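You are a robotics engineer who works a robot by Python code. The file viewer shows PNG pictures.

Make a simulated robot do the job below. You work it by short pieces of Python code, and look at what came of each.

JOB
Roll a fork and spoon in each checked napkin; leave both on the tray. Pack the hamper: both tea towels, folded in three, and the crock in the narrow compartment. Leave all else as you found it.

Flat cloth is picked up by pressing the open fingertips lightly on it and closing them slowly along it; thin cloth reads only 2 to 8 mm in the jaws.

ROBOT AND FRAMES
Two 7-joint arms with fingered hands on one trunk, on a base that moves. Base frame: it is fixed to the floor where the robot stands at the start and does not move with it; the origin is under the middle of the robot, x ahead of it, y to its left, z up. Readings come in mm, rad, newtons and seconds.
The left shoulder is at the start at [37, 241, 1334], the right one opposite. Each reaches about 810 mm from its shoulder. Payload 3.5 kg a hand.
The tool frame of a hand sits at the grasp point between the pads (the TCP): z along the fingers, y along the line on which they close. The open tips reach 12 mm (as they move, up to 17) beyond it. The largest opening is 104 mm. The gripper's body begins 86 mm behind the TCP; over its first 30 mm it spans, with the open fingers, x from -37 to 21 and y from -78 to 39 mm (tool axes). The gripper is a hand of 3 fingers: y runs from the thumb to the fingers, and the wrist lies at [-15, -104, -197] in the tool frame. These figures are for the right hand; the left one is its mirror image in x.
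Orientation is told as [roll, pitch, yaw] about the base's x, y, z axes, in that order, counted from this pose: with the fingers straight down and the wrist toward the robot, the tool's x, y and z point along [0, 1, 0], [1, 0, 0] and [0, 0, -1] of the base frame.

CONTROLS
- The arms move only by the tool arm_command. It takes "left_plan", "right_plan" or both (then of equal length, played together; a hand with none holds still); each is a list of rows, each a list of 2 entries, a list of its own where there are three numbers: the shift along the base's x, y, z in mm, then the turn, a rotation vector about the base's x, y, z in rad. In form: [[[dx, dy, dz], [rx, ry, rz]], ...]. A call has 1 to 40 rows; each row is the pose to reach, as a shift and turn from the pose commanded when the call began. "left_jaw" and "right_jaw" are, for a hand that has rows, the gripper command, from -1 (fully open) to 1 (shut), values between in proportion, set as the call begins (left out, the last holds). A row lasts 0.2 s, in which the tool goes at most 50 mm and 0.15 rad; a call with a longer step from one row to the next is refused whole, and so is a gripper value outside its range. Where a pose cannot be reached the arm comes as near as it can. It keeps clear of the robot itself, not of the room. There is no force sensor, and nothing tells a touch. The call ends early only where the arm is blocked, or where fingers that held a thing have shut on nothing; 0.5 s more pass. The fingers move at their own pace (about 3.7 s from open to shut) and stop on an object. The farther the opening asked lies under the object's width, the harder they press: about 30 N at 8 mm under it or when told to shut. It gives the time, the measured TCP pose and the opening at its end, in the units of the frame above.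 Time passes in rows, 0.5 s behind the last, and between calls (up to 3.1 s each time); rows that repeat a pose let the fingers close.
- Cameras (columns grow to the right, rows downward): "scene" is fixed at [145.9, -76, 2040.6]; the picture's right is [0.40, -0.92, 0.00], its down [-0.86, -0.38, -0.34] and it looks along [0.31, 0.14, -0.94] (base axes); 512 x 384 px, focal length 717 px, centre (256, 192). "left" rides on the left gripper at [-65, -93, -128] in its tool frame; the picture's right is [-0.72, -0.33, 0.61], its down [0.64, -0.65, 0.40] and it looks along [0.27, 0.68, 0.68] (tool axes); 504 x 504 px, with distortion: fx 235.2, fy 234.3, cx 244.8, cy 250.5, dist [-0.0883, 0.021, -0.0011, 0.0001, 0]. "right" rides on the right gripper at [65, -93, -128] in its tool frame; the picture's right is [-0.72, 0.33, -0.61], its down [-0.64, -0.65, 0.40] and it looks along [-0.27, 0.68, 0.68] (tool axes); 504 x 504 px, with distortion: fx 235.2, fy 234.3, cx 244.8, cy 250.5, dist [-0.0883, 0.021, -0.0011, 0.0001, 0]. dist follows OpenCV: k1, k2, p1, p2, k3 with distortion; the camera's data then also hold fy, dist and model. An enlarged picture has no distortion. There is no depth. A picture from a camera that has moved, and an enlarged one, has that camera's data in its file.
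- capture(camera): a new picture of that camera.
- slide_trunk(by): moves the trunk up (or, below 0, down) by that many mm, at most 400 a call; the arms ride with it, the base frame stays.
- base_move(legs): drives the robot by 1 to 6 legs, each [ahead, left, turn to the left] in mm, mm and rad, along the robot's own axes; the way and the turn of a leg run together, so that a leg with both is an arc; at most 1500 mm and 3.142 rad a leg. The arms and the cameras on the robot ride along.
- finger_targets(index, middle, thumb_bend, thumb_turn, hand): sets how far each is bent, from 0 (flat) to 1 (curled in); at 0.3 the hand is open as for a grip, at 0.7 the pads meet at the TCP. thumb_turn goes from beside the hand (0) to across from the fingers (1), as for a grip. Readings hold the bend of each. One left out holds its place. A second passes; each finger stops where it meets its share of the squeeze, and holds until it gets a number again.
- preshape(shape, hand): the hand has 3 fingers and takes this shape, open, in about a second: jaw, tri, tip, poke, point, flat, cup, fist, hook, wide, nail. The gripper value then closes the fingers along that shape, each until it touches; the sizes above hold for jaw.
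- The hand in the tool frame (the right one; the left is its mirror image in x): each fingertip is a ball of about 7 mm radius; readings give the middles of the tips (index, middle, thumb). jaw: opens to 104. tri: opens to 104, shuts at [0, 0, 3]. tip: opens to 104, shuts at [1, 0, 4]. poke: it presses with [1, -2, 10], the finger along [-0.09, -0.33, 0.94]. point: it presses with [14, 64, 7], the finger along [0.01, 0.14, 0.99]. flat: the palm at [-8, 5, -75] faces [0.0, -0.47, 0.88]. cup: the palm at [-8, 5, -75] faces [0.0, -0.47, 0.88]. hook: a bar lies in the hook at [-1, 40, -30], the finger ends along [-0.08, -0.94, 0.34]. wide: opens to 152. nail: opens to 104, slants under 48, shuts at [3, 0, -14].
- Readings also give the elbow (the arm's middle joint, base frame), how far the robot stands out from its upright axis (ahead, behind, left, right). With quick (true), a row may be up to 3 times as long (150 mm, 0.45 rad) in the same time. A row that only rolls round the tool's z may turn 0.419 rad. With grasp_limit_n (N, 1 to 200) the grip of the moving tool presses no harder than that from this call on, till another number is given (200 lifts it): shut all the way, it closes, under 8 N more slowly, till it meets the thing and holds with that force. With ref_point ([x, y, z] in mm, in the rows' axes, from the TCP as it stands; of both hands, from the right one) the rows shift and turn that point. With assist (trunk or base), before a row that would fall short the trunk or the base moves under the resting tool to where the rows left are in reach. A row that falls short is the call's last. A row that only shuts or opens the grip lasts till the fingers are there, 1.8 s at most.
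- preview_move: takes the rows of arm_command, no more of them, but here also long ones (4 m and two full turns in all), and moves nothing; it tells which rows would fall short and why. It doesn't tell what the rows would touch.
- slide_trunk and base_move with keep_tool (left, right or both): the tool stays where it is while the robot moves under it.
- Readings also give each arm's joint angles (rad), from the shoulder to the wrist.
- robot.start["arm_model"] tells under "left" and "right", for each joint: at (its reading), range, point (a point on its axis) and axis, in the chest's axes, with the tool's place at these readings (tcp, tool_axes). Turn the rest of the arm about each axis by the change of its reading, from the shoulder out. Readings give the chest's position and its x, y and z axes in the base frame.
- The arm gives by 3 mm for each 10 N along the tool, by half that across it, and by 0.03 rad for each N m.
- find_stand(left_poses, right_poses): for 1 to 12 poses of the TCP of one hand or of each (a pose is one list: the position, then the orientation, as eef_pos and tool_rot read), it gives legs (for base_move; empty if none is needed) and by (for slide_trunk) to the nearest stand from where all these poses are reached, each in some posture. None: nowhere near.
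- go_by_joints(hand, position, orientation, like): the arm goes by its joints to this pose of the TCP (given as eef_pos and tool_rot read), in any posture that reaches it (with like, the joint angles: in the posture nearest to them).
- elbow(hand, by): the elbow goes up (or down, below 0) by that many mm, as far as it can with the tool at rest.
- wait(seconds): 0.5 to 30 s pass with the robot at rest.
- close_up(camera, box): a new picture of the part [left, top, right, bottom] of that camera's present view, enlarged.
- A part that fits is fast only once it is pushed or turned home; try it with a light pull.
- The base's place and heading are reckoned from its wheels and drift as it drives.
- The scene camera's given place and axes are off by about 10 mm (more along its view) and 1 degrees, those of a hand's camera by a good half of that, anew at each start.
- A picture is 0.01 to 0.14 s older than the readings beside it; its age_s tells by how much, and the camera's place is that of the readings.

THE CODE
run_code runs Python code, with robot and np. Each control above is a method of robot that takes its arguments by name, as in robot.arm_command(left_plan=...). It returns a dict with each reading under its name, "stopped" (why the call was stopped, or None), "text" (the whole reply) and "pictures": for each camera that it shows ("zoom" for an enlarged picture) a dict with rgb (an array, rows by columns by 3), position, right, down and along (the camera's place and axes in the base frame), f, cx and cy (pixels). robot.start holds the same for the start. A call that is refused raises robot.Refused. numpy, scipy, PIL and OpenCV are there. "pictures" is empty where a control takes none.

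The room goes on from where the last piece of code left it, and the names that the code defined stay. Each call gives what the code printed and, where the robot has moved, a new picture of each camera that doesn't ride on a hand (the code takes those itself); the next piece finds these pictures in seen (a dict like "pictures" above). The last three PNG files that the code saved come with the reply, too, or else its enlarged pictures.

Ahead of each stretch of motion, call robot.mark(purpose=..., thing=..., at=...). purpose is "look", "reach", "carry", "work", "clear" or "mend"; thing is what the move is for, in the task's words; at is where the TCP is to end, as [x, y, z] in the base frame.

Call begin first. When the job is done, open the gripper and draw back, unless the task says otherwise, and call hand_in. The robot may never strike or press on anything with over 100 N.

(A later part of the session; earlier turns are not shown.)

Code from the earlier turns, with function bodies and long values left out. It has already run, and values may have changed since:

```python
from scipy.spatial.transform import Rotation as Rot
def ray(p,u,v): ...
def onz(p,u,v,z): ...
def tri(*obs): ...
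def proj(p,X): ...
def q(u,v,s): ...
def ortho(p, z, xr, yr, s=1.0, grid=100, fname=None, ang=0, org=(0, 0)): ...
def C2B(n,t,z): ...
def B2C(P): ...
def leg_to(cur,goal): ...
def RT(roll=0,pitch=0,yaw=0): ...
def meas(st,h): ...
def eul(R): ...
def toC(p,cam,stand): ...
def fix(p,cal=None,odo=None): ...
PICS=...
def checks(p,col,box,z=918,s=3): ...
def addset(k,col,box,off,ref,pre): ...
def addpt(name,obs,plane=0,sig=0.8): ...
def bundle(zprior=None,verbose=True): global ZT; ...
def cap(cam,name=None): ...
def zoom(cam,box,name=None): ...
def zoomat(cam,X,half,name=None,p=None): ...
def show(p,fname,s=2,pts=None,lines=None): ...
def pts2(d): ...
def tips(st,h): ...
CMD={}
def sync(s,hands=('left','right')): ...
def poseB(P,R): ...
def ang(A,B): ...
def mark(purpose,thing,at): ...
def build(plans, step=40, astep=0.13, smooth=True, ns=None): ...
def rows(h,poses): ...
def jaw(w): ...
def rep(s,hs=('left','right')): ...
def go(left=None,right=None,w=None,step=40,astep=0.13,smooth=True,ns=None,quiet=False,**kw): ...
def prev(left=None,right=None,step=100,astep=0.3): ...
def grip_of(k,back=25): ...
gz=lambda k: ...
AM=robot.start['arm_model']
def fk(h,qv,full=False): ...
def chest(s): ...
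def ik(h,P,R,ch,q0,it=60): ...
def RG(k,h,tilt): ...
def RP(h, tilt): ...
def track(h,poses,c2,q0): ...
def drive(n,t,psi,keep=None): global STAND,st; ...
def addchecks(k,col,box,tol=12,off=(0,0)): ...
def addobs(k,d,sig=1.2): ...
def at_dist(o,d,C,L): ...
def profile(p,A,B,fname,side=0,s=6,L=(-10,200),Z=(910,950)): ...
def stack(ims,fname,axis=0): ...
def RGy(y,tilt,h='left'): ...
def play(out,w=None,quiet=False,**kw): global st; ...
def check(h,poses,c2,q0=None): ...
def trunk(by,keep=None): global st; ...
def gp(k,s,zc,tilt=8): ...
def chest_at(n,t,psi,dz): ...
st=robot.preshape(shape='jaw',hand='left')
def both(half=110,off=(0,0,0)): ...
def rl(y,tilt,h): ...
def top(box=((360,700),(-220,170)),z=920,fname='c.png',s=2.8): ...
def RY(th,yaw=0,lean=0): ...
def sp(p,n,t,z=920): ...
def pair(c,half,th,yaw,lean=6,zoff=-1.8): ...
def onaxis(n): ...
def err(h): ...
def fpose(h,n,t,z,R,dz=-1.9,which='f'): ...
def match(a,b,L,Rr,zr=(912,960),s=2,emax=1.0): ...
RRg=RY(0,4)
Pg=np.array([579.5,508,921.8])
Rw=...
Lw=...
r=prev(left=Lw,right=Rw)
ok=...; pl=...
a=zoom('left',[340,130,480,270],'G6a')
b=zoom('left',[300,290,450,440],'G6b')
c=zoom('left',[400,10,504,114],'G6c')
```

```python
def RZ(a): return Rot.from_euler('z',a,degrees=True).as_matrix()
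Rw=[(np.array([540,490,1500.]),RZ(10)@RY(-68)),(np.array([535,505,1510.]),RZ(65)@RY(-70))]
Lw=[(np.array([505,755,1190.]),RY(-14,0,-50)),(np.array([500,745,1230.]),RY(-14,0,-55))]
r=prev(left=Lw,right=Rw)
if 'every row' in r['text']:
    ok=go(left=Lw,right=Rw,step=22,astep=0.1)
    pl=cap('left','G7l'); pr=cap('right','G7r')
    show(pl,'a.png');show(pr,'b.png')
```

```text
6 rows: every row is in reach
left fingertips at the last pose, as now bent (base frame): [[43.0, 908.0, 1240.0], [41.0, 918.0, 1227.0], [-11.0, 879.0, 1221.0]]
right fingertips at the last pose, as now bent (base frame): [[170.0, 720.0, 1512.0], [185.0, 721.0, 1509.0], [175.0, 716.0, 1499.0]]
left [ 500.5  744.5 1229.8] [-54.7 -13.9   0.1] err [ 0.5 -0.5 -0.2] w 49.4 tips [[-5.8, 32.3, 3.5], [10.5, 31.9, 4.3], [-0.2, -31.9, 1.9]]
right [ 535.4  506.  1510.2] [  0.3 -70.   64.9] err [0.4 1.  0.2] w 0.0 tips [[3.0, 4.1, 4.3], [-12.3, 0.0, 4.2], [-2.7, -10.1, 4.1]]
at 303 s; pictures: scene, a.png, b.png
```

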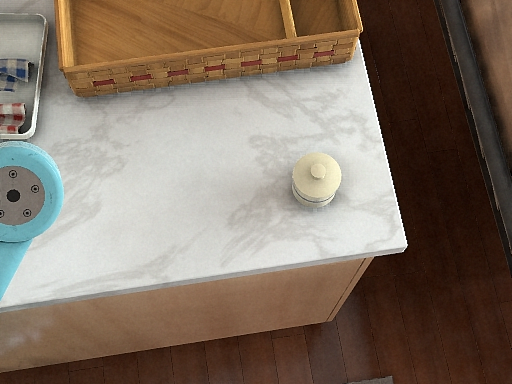

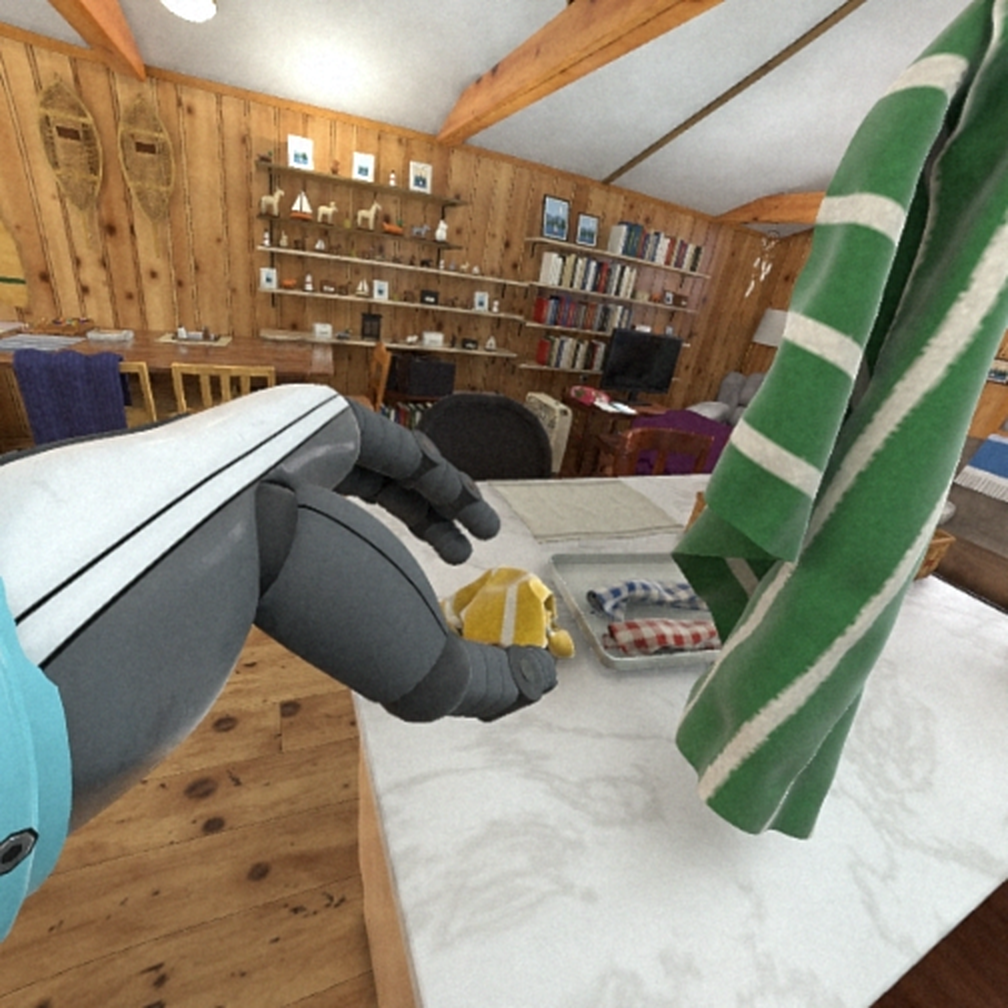

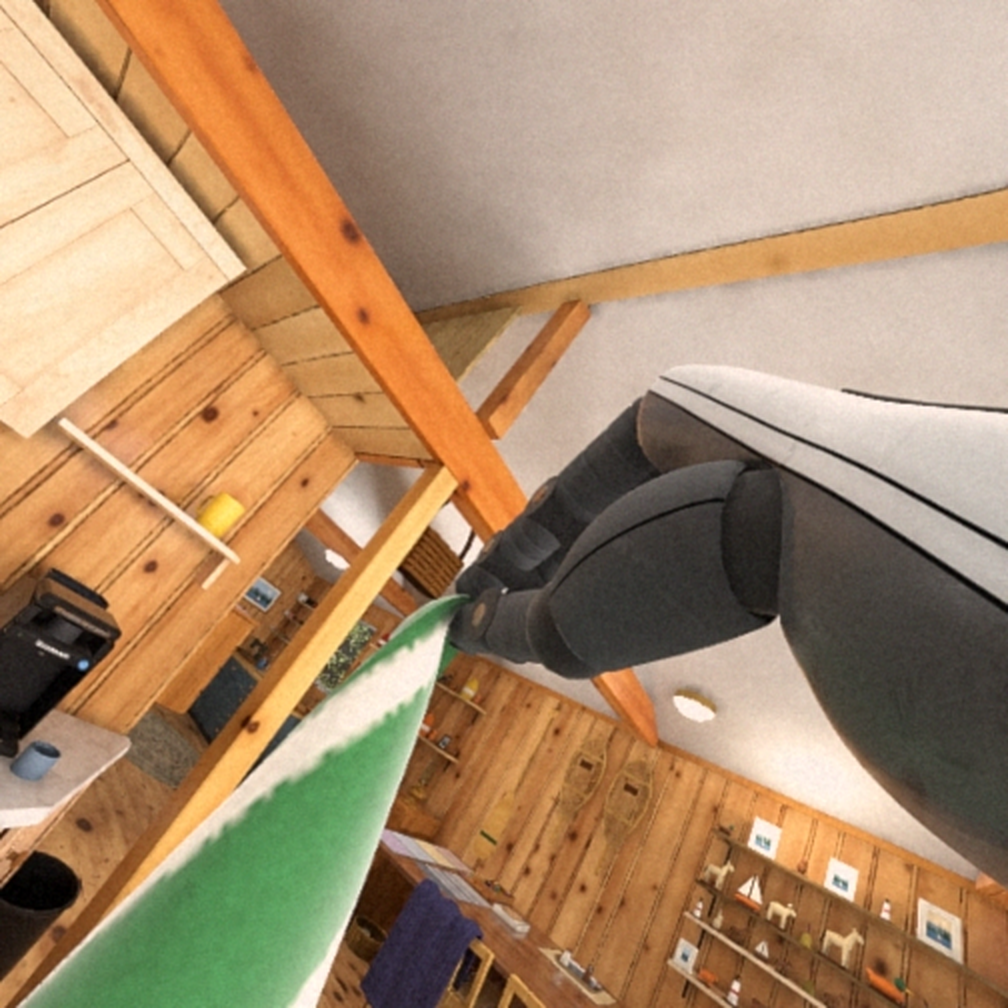

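```python
p2=cap('left');print('diff',np.abs(p2['rgb'].astype(int)-pl['rgb'].astype(int))[250:430,330:450].mean(), np.abs(p2['rgb'].astype(int)-pl['rgb'].astype(int))[50:150,50:200].mean())
for z in (1230,1215,1200,1185,1170): print(z,onz(p2,*q(795,560,2),z).round(0),onz(p2,*q(672,555,2),z).round(0))
print(p2['position'])
for z in (1000,980,960):print(onz(p2,*q(808,838,2),z).round(0),onz(p2,*q(755,833,2),z).round(0))
a=zoom('left',[320,190,460,330],'G7a');show(a,'a.png')
b=zoom('left',[320,300,450,430],'G7b');show(b,'b.png')
c=zoom('left',[340,0,504,164],'G7c');show(c,'c.png')
```

```text
diff 13.283888888888889 8.769444444444444
1230 [ 491.  584. 1230.] [ 508.  652. 1230.]
1215 [ 507.  551. 1215.] [ 527.  629. 1215.]
1200 [ 523.  517. 1200.] [ 546.  605. 1200.]
1185 [ 540.  484. 1185.] [ 565.  582. 1185.]
1170 [ 556.  450. 1170.] [ 584.  558. 1170.]
[ 377.444  814.42  1333.339]
[ 436.  477. 1000.] [ 455.  516. 1000.]
[440. 457. 980.] [459. 498. 980.]
[443. 437. 960.] [464. 480. 960.]
at 304 s; pictures: a.png, b.png, c.png
```

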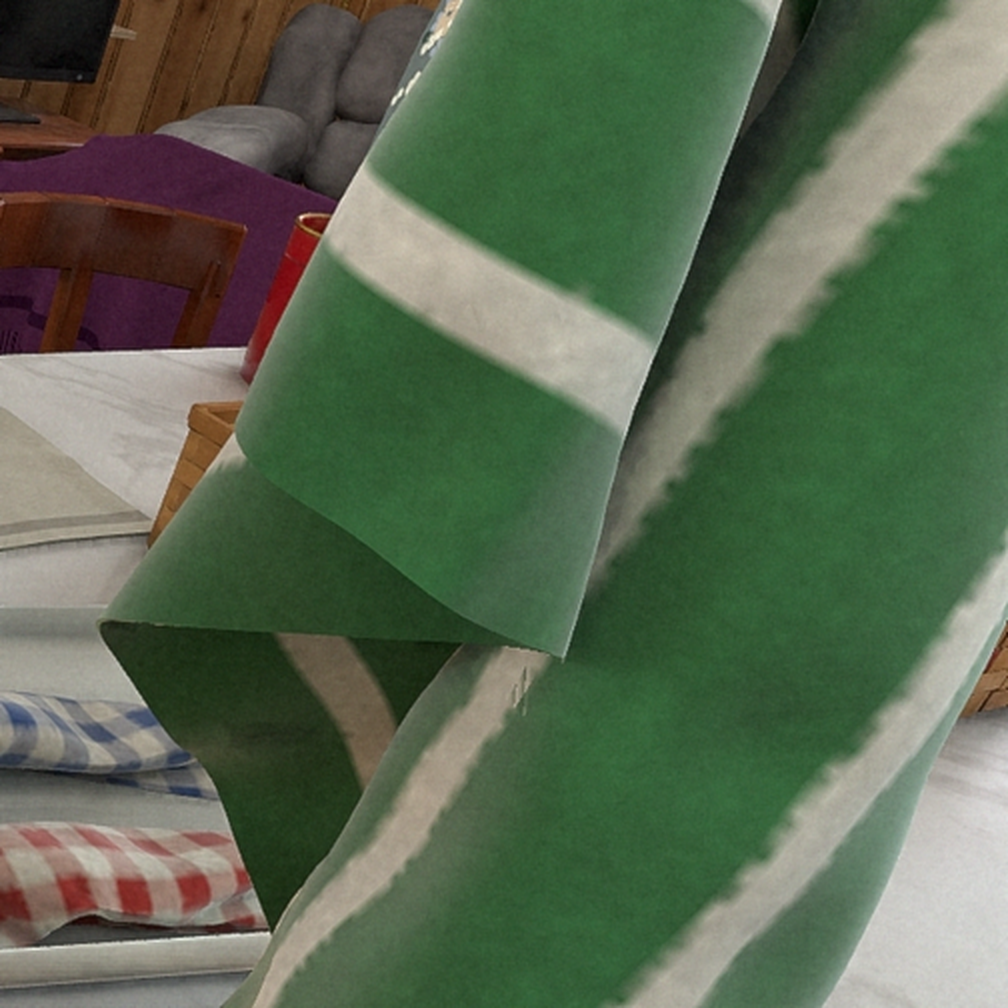

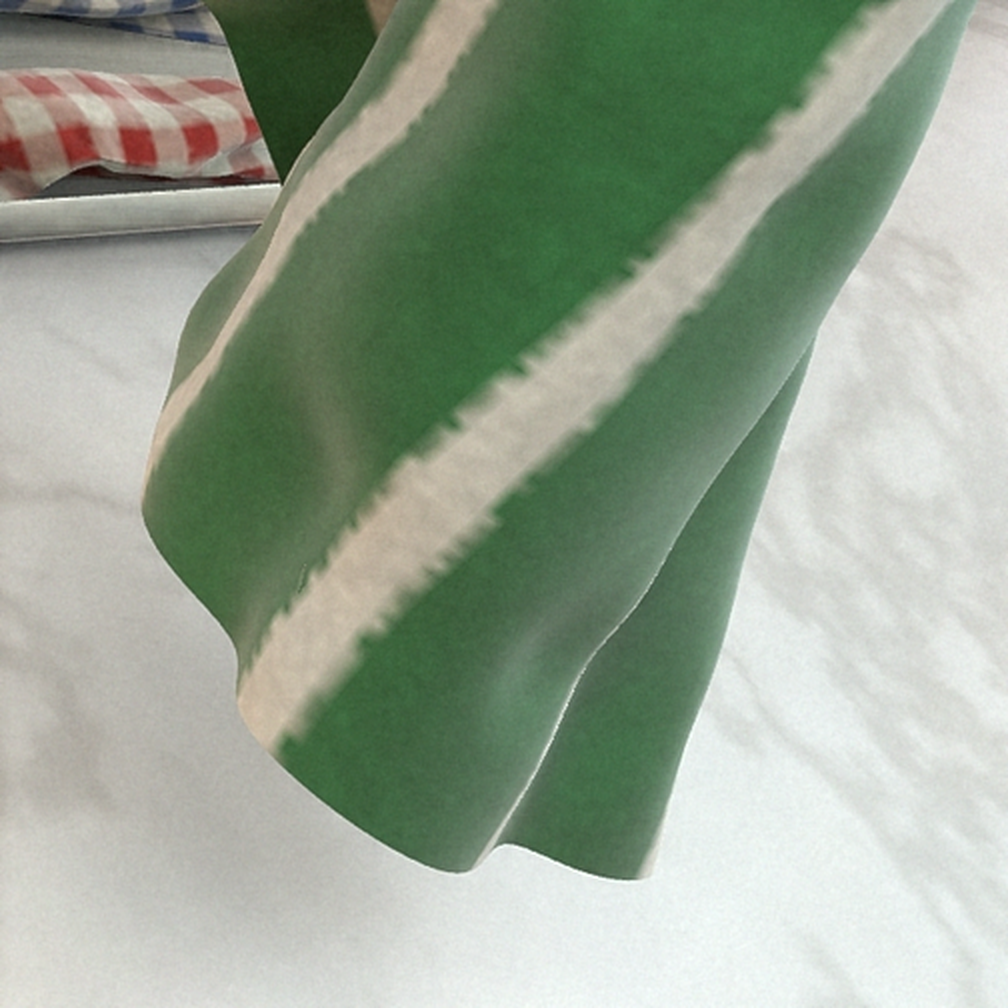

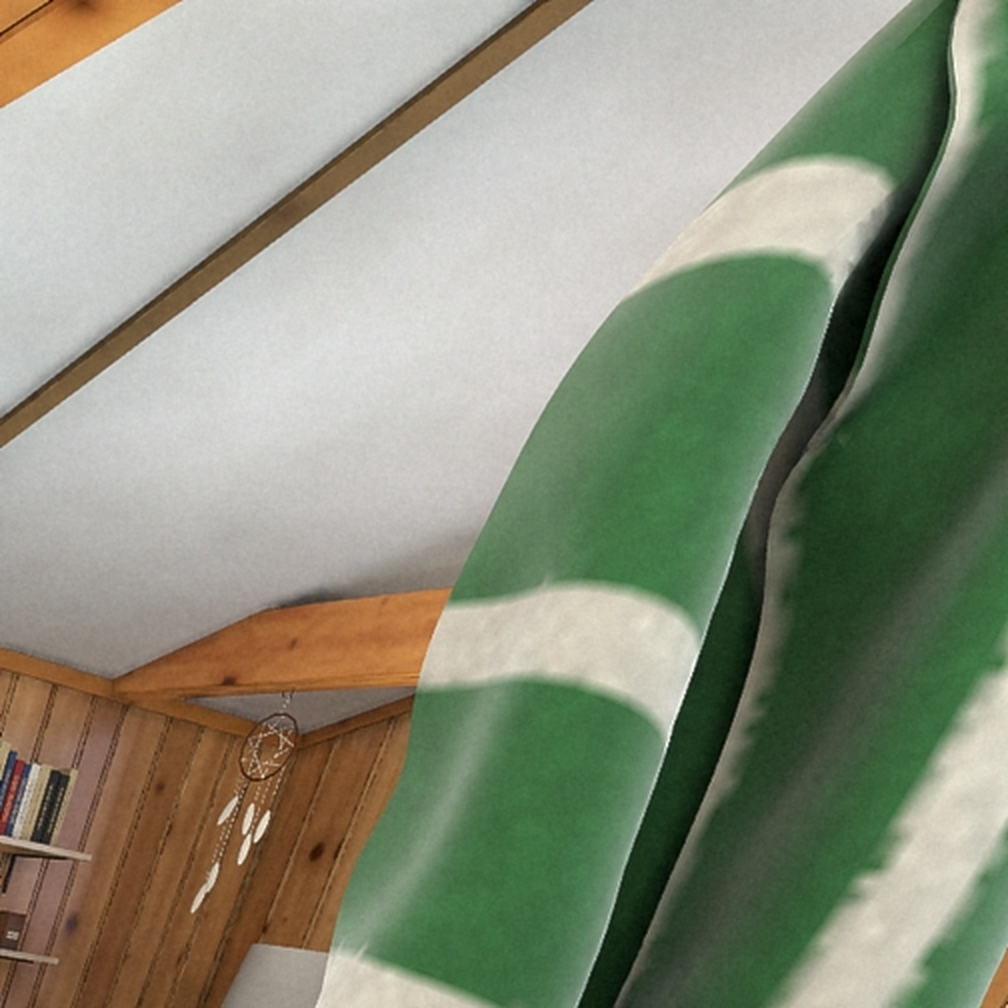

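```python
H=fix(PICS['H0']);print(H['rgb'].shape,H['position'])
s=1
for nm,(u,v),z in [('rimFL out',(80,200),1014),('rimFR out',(946,90),1014),('rimFL in',(100,190),1014),('rimFR in',(930,84),1014),('left floor',(132,185),924),('left floor top',(121,2),924),('right floor',(893,88),924),('right floor top',(872,2),924),('div topL',(735,108),1005),('div topR',(758,105),1005),('div bottom L',(729,108),924),('div R far',(740,2),1005),('base FL',(135,275),916),('base FR',(912,177),916)]:
    print(nm,onz(H,u*H['rgb'].shape[1]/1024,v*H['rgb'].shape[1]/1024,z).round(0))
c=zoom('scene',[270,0,380,82],'H1');show(c,'a.png')
c=zoom('scene',[30,0,160,98],'H2');show(c,'b.png')
show(fix(PICS['R0']),'c.png')
```

```text
(384, 512, 3) [  87.875 -141.455 2047.67 ]
rimFL out [ 711.   77. 1014.]
rimFR out [ 710. -429. 1014.]
rimFL in [ 716.   65. 1014.]
rimFR in [ 716. -421. 1014.]
left floor [771.  64. 924.]
left floor top [907.  61. 924.]
right floor [ 771. -421.  924.]
right floor top [ 837. -420.  924.]
div topL [ 722. -306. 1005.]
div topR [ 722. -319. 1005.]
div bottom L [ 772. -315.  924.]
div R far [ 794. -321. 1005.]
base FL [713.  67. 916.]
base FR [ 710. -422.  916.]
at 304 s; pictures: a.png, b.png, c.png
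```

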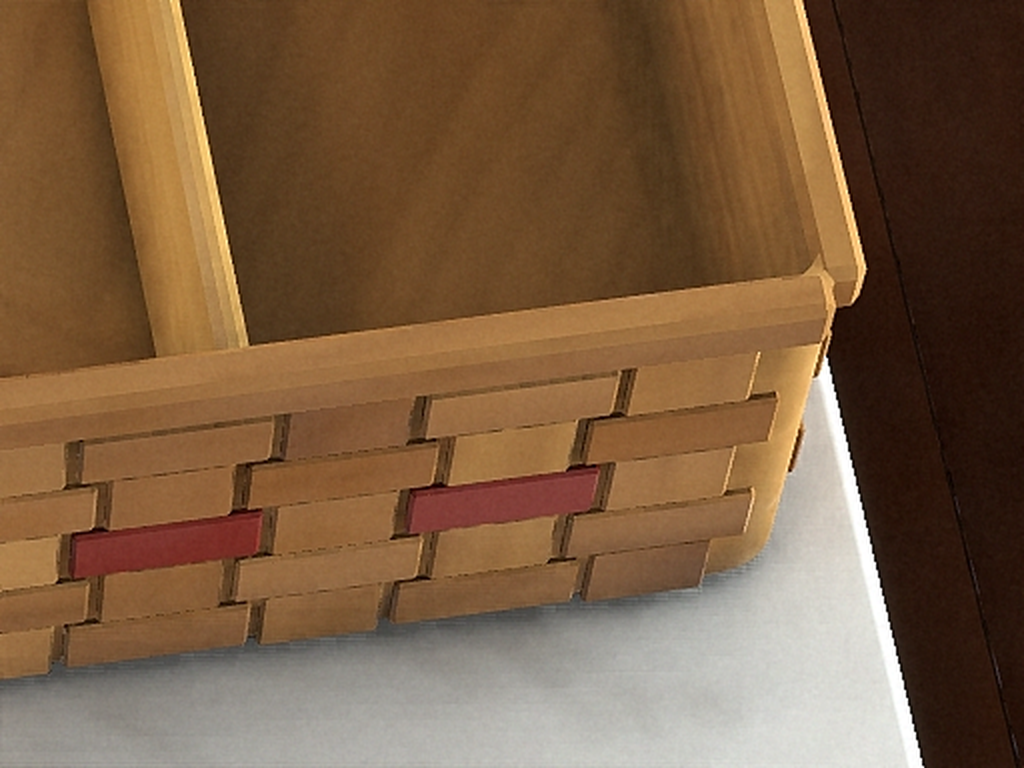

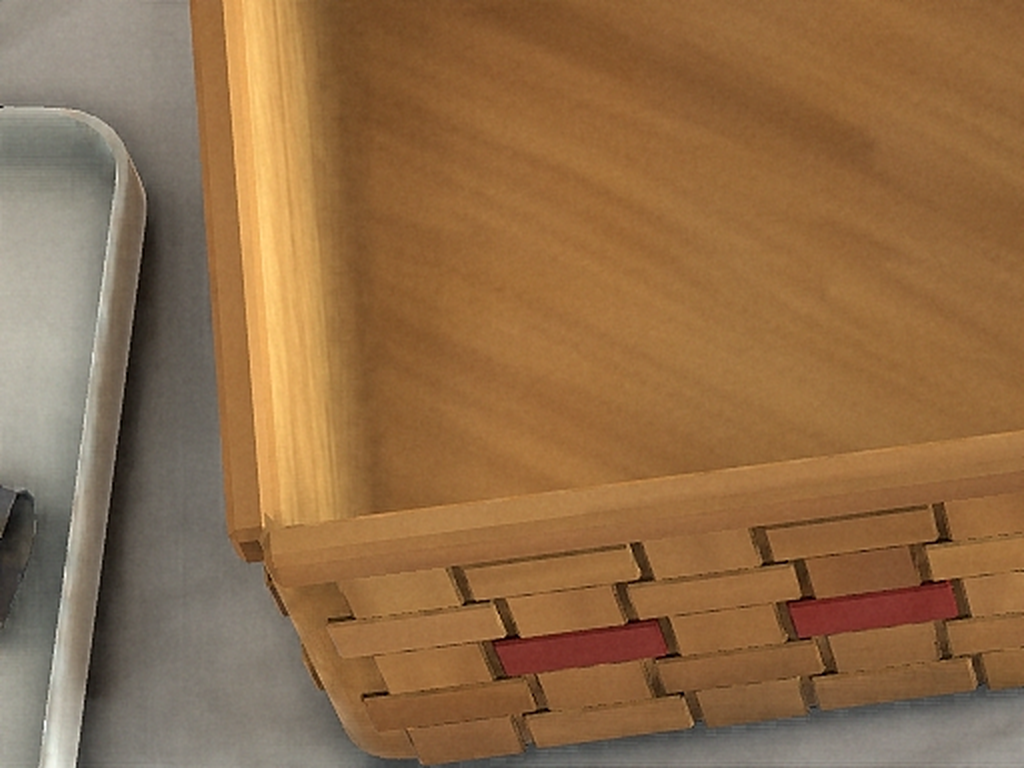

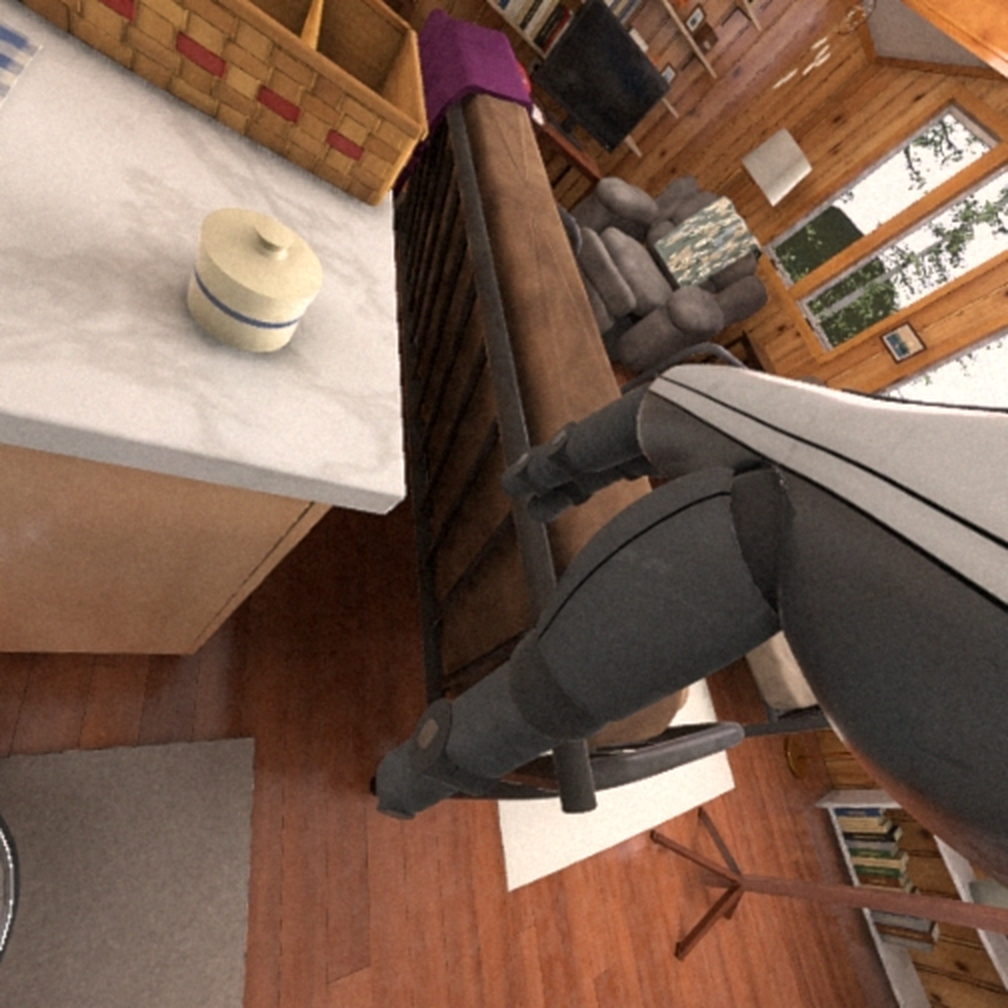

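```python
p7=cap('left','G7l');a7=zoom('left',[320,190,460,330],'G7a')
Lw=[(np.array([590,715,1175.]),RZ(-14)@RY(0,0,-82))]
r=prev(left=Lw)
if 'every row' in r['text']:
    mark('reach','green tea towel',[520,545,1215])
    ok=go(left=Lw,step=25,w=36)
    pl=cap('left','G8l');show(pl,'a.png')
    a=zoomat('left',np.array([530,550,1215.]),80,'G8a');show(a,'b.png');show(a7,'c.png')
```

```text
3 rows: every row is in reach
left fingertips at the last pose, as now bent (base frame): [[138.0, 927.0, 1180.0], [137.0, 929.0, 1164.0], [76.0, 909.0, 1175.0]]
left [ 590.1  714.4 1175.1] [-82.   -0.2 -14.2] err [ 0.1 -0.6  0.1] w 36.7 tips [[-5.3, 25.3, 4.1], [11.2, 25.4, 3.8], [0.5, -26.0, 2.6]]
at 307 s; pictures: scene, a.png, b.png, c.png
```

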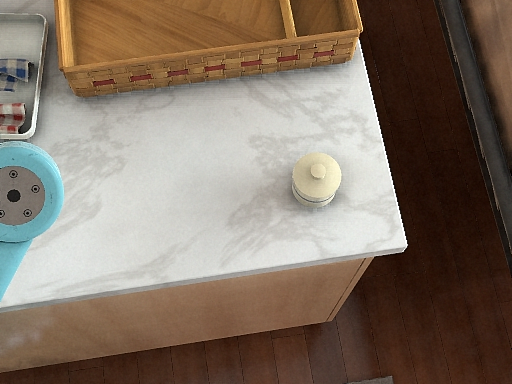

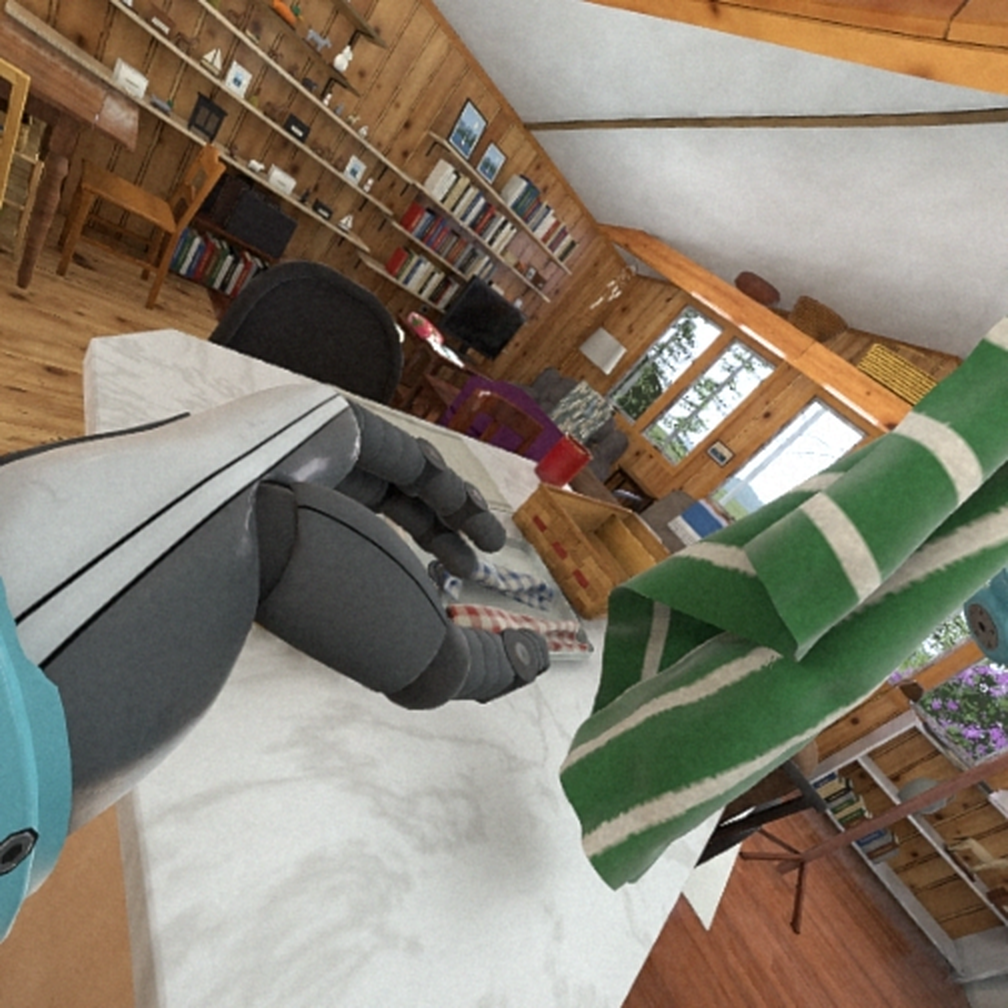

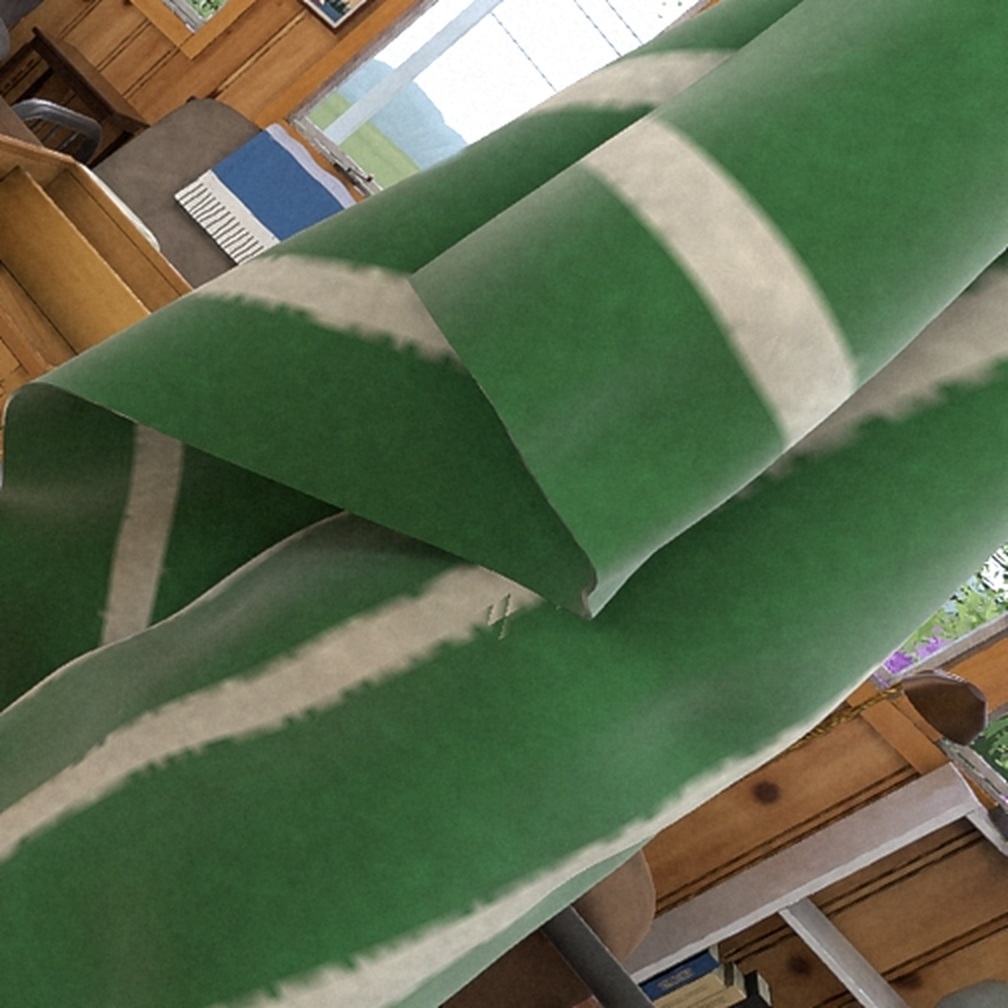

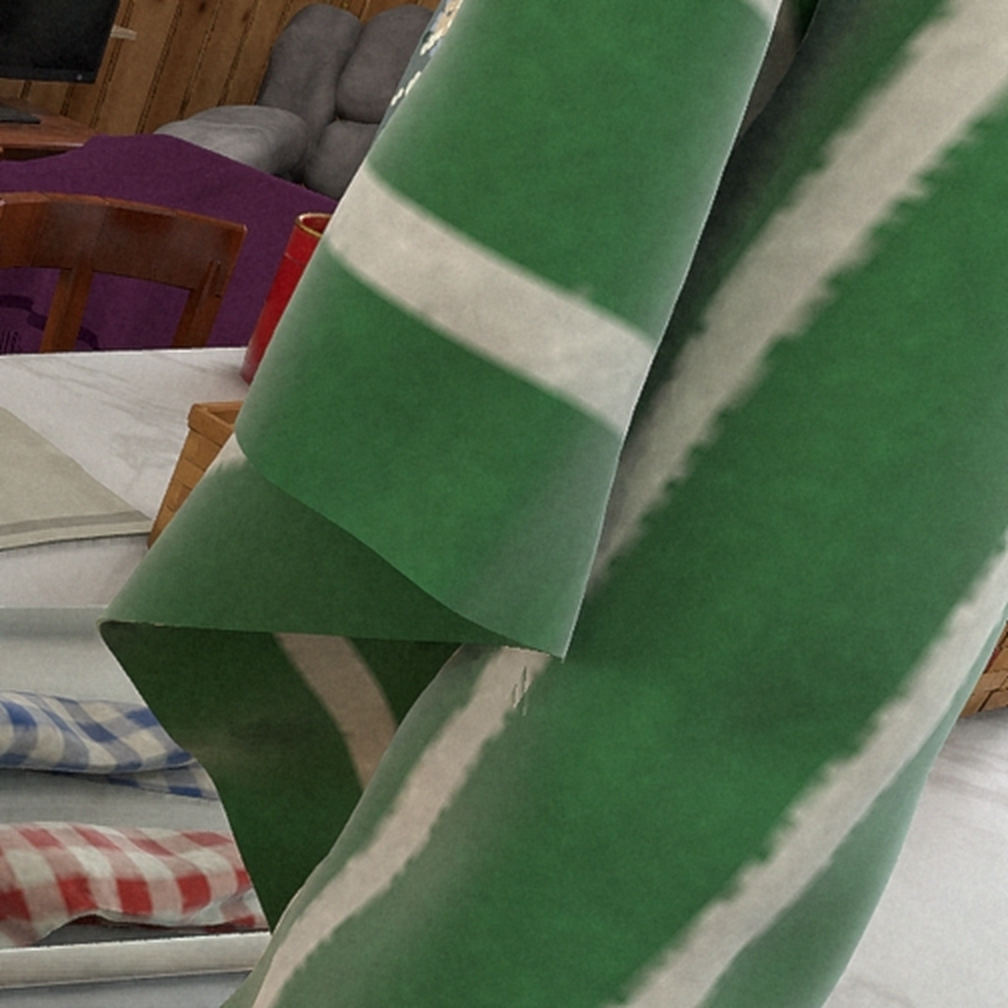

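```python
T=lambda u1,v1,u2,v2: tri((a7,*q(u1,v1,2)),(a,*q(u2,v2,2)))
for nm,v in {'corner':(238,440,410,278),'foldbot':(563,659,593,617),'stripe top edge':(371,168,652,115),'stripe bot edge':(328,246,583,160),'stripe top fold':(655,348,855,375),'stripe bot fold':(622,436,790,445),'fold2':(100,622,22,388),'mark':(520,690,500,610)}.items(): print(nm,*T(*v))
for nm,v in {'k4':(785,320,905,425),'k5':(735,433,812,500),'k3':(822,210,1000,335)}.items(): print(nm,*tri((p7,*q(*v[:2],2)),(pl,*q(*v[2:],2))))
print(*tri((p7,*q(755,833,2)),(pl,*q(613,888,2))),*tri((p7,*q(705,785,2)),(pl,*q(587,843,2))))
```

```text
corner [ 561.881  571.066 1231.051] [5.2, 5.2]
foldbot [ 502.101  548.123 1213.117] [0.4, 0.4]
stripe top edge [ 560.766  564.228 1282.234] [2.1, 2.1]
stripe bot edge [ 561.133  567.323 1268.312] [3.0, 3.0]
stripe top fold [ 510.17   554.162 1270.702] [3.1, 3.1]
stripe bot fold [ 507.261  556.035 1256.142] [2.6, 2.6]
fold2 [ 606.04   531.327 1148.229] [0.9, 0.9]
mark [ 510.401  538.664 1199.467] [0.5, 0.5]
k4 [ 563.914  558.4   1336.937] [1.6, 1.6]
k5 [ 561.818  572.127 1275.237] [3.0, 3.0]
k3 [ 567.425  555.343 1393.477] [1.4, 1.4]
[ 450.043  531.854 1017.178] [0.8, 0.8] [ 484.744  556.577 1035.784] [0.8, 0.8]
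at 307 s; pictures: none, as the robot has not moved
```

```python
Rg=RZ(-52)@RY(0,0,-86);Pg=np.array([547,570,1247.])
zt=Rg[:,2];print(zt,Rg[:,1])
Ppre=Pg-zt*62
r=prev(left=[(Ppre+[15,35,-20],RZ(-40)@RY(0,0,-85)),(Ppre,Rg),(Pg,Rg)])
if 'every row' in r['text']:
    ok=go(left=[(Ppre+[15,35,-20],RZ(-40)@RY(0,0,-85)),(Ppre,Rg)],step=22)
    a9=zoomat('left',np.array([550,565,1245.]),110,'G9a');show(a9,'a.png',pts=[[562,570,1229],Pg])
    a9b=zoomat('left',np.array([550,565,1245.]),110);show(a9b,'b.png',pts=[[562,570,1229],Pg])
```

```text
[-0.786 -0.614 -0.07 ] [ 0.616 -0.788  0.   ]
4 rows: every row is in reach
left fingertips at the last pose, as now bent (base frame): [[171.0, 764.0, 1253.0], [171.0, 765.0, 1236.0], [123.0, 782.0, 1247.0]]
left [ 595.6  608.1 1251.6] [-86.   -0.1 -52. ] err [-0.1  0.   0.3] w 36.2 tips [[-5.3, 25.3, 4.1], [11.2, 25.4, 3.8], [0.5, -26.0, 2.6]]
at 309 s; pictures: scene, a.png, b.png
```

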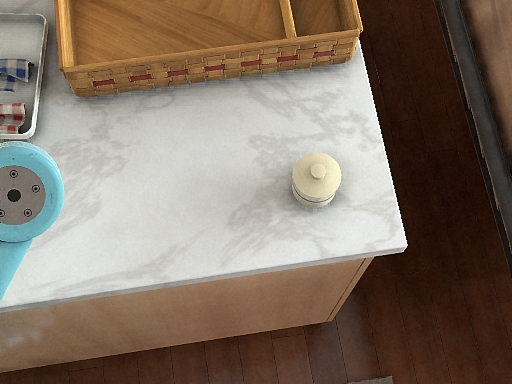

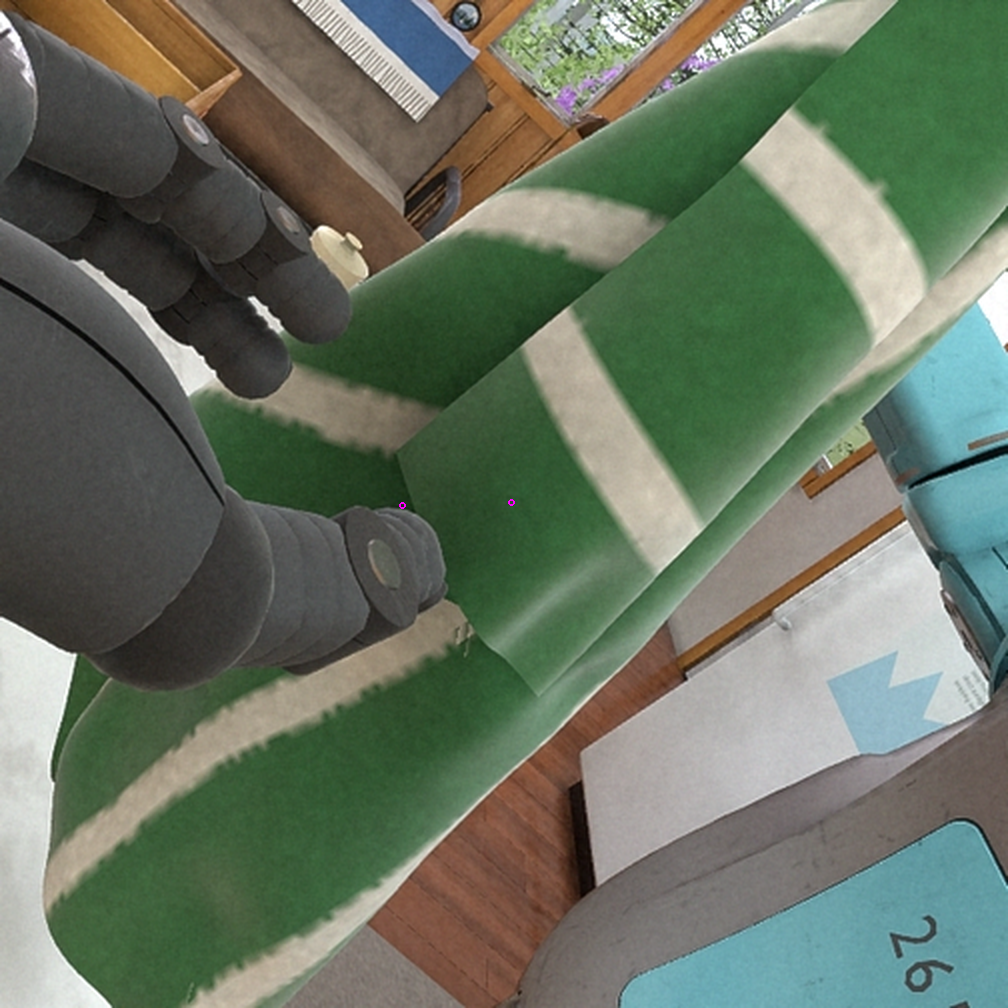

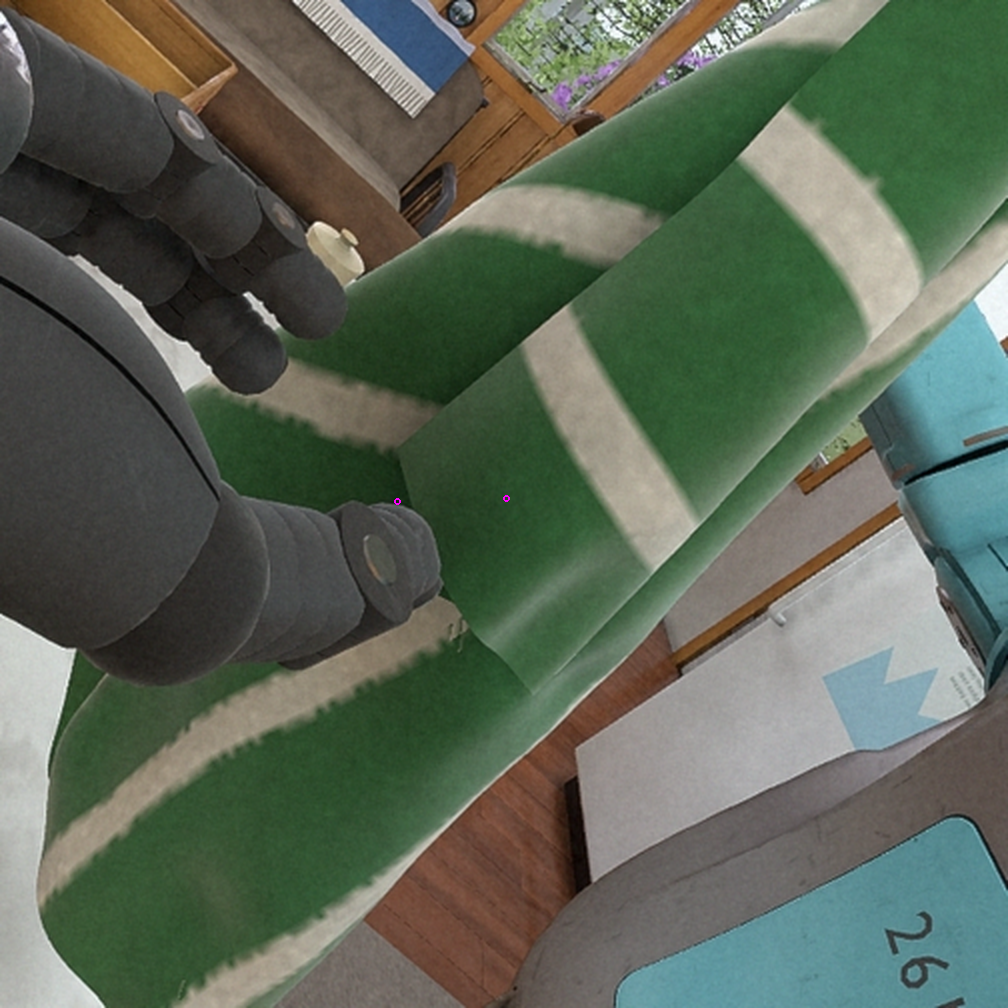

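```python
a8=fix(PICS['G8a'])
for nm,v in {'corner':(410,278,397,455),'foldbot':(593,617,540,697),'stripe top edge':(652,115,571,306),'stripe bot edge':(583,160,523,347),'mark':(500,610,462,638),'stripe bot fold':(790,445,657,573)}.items(): print(nm,*tri((a8,*q(*v[:2],2)),(a9,*q(*v[2:],2))))
a=zoomat('left',np.array([555,560,1245.]),60);show(a,'a.png',pts=[[562,570,1229],Pg])
```

```text
corner [ 566.897  559.494 1233.478] [1.5, 1.5]
foldbot [ 504.271  567.805 1215.868] [0.6, 0.6]
stripe top edge [ 563.949  551.085 1284.07 ] [1.4, 1.4]
stripe bot edge [ 564.887  553.558 1270.45 ] [1.3, 1.3]
mark [ 511.716  541.299 1199.173] [1.5, 1.5]
stripe bot fold [ 509.795  564.706 1257.192] [1.4, 1.4]
at 309 s; pictures: a.png
```

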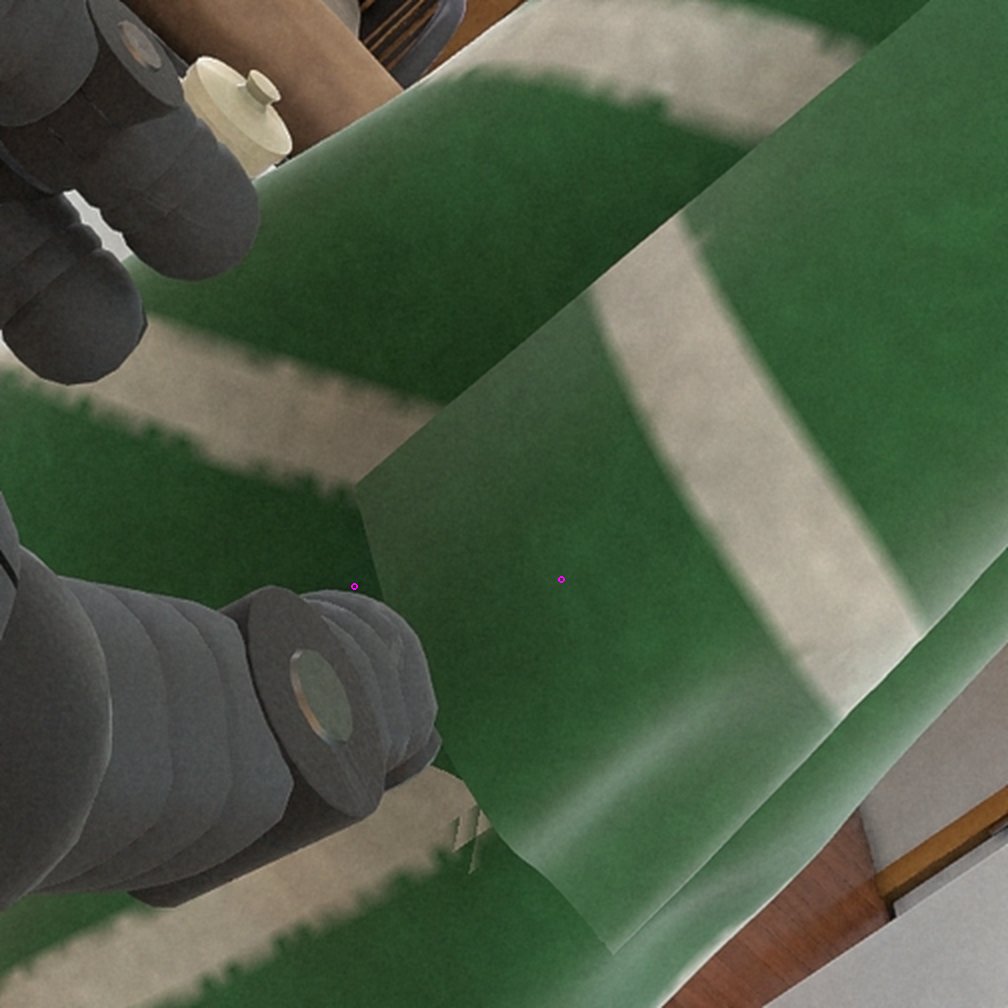

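```python
Rg=RZ(-68)@RY(0,0,-86)
def fp3(h,X,R,yy=22.5):
    return (np.array(X,float)-R@np.array([0,yy,3.7]),R)
Lw=[fp3('left',X,Rg) for X in [(602,552,1250),(578,546,1249),(565,546,1249),(555,548,1249)]]
r=prev(left=Lw)
if 'every row' in r['text']:
    ok=go(left=Lw,step=[12,10,8,8],w=31)
    a9=zoomat('left',CMD['left'][0],90,'G10a');show(a9,'a.png')
```

```text
4 rows: left hand would fall short: row 1 (row 1: joint 6 at its end (1 is at the shoulder); short by 12.0 mm and 0.105 rad; another posture of the arm reaches the last pose; with assist the robot looks for a place from which the rows are in reach)
left fingertips at the last pose, as now bent (base frame): [[169.0, 760.0, 1255.0], [170.0, 761.0, 1238.0], [128.0, 790.0, 1249.0]]
at 309 s; pictures: scene
```

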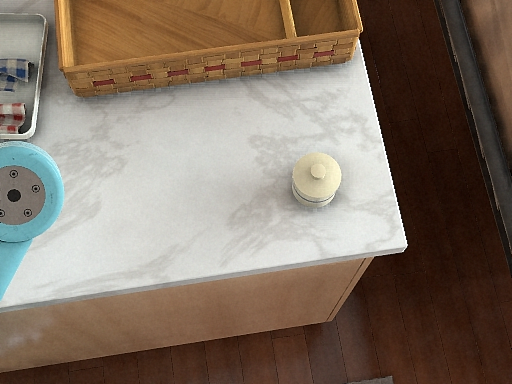

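```python
print(st['left_joint angles'],AM['left']['range'])
for psi,ln in [(-60,-86),(-64,-86),(-64,-70),(-68,-70),(-72,-60)]:
    Rg=RZ(psi)@RY(0,0,ln)
    Lw=[fp3('left',X,Rg) for X in [(598,552,1250),(578,546,1249),(565,546,1249),(555,548,1249)]]
    out=build({'left':Lw},100,.3,False);r=robot.preview_move(left_plan=rows('left',out['left']));print(psi,ln,r['text'].split('\n')[0][:150])
```

```text
[1.295, 0.471, -0.82, 0.843, 2.473, -1.653, 0.147] [[-1.15192, 2.96706], [-0.40143, 2.56563], [-2.56563, 2.56563], [0.03491, 2.51327], [-2.86234, 2.86234], [-2.00713, 2.00713], [-3.00197, 3.00197]]
-60 -86 every row is in reach
-64 -86 every row is in reach
-64 -70 every row is in reach
-68 -70 left hand would fall short: row 2 (row 2: joint 6 at its end (1 is at the shoulder); short by 4.0 mm and 0.052 rad; another posture of the arm reaches
-72 -60 left hand would fall short: row 2 (row 2: joint 6 at its end (1 is at the shoulder); short by 7.0 mm and 0.122 rad; another posture of the arm reaches
at 309 s; pictures: scene
```

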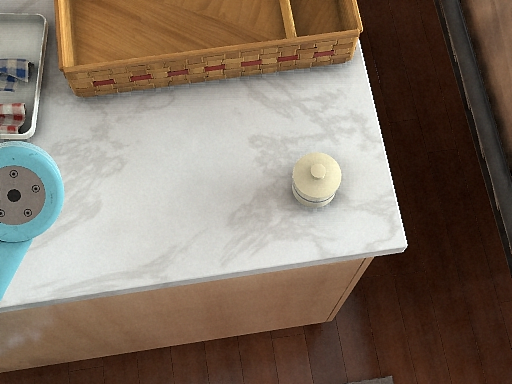

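```python
Rg=RZ(-63)@RY(0,0,-86)
Lw=[fp3('left',X,Rg) for X in [(598,552,1250),(578,546,1249),(565,545.5,1249),(555,547.5,1249)]]
ok=go(left=Lw,step=[10,10,8,8],w=31)
a9=zoomat('left',CMD['left'][0],90,'G10a');show(a9,'a.png')
```

```text
left [ 548.5  569.3 1249.7] [-86.2   0.  -62.9] err [0.4 0.1 0.4] w 31.6 tips [[-6.6, 22.1, 3.3], [11.3, 21.9, 4.1], [0.1, -23.3, 2.6]]
at 312 s; pictures: scene, a.png
```

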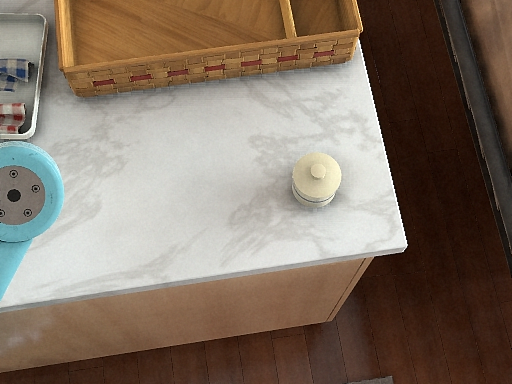

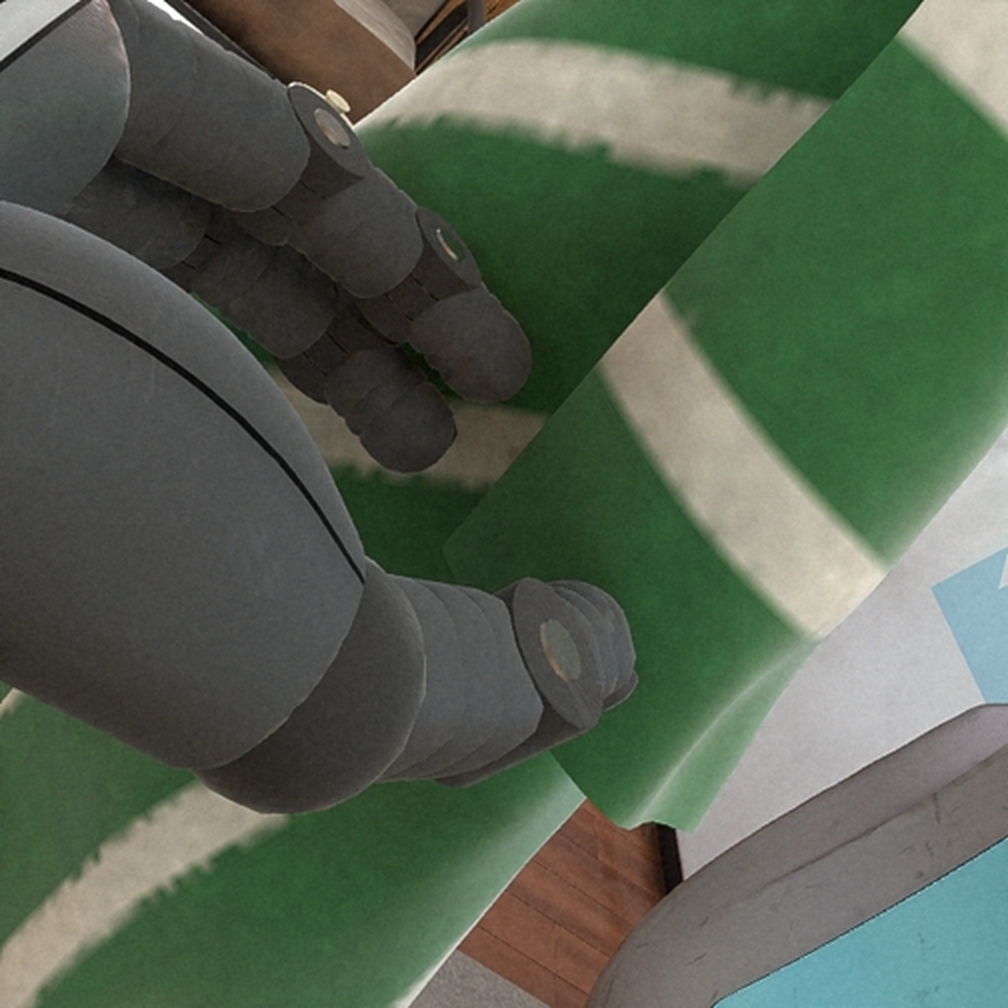

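```python
a10=zoomat('left',CMD['left'][0],90,'G10b')
P,R=meas(st,'left')
for nm,(u,v),z in [('corner',(443,548),1233.4),('s bot',(600,362),1270.4),('s top',(662,292),1284),('fold',(693,832),1216)]:
    X=onz(a9,*q(u,v,2),z);print(nm,X.round(1),(R.T@(X-P)).round(1))
print(a9['position'],tips(st,'left'))
show(a10,'a.png',pts=[[566.9,559.5,1233.5],[564.9,553.6,1270.4],[564,551,1284],[504,568,1216]])
```

```text
corner [ 545.8  564.5 1233.4] [16.   3.1  5.7]
s bot [ 550.3  563.  1270.4] [-20.7   6.5  -0.1]
s top [ 552.5  564.7 1284. ] [-34.1   6.   -3.8]
fold [ 474.2  561.4 1216. ] [ 29.  -26.8  71.8]
[ 619.957  712.436 1323.6  ] [[ 555.207  547.959 1256.065]
 [ 555.469  548.318 1238.152]
 [ 535.551  588.9   1249.427]]
at 313 s; pictures: a.png
```

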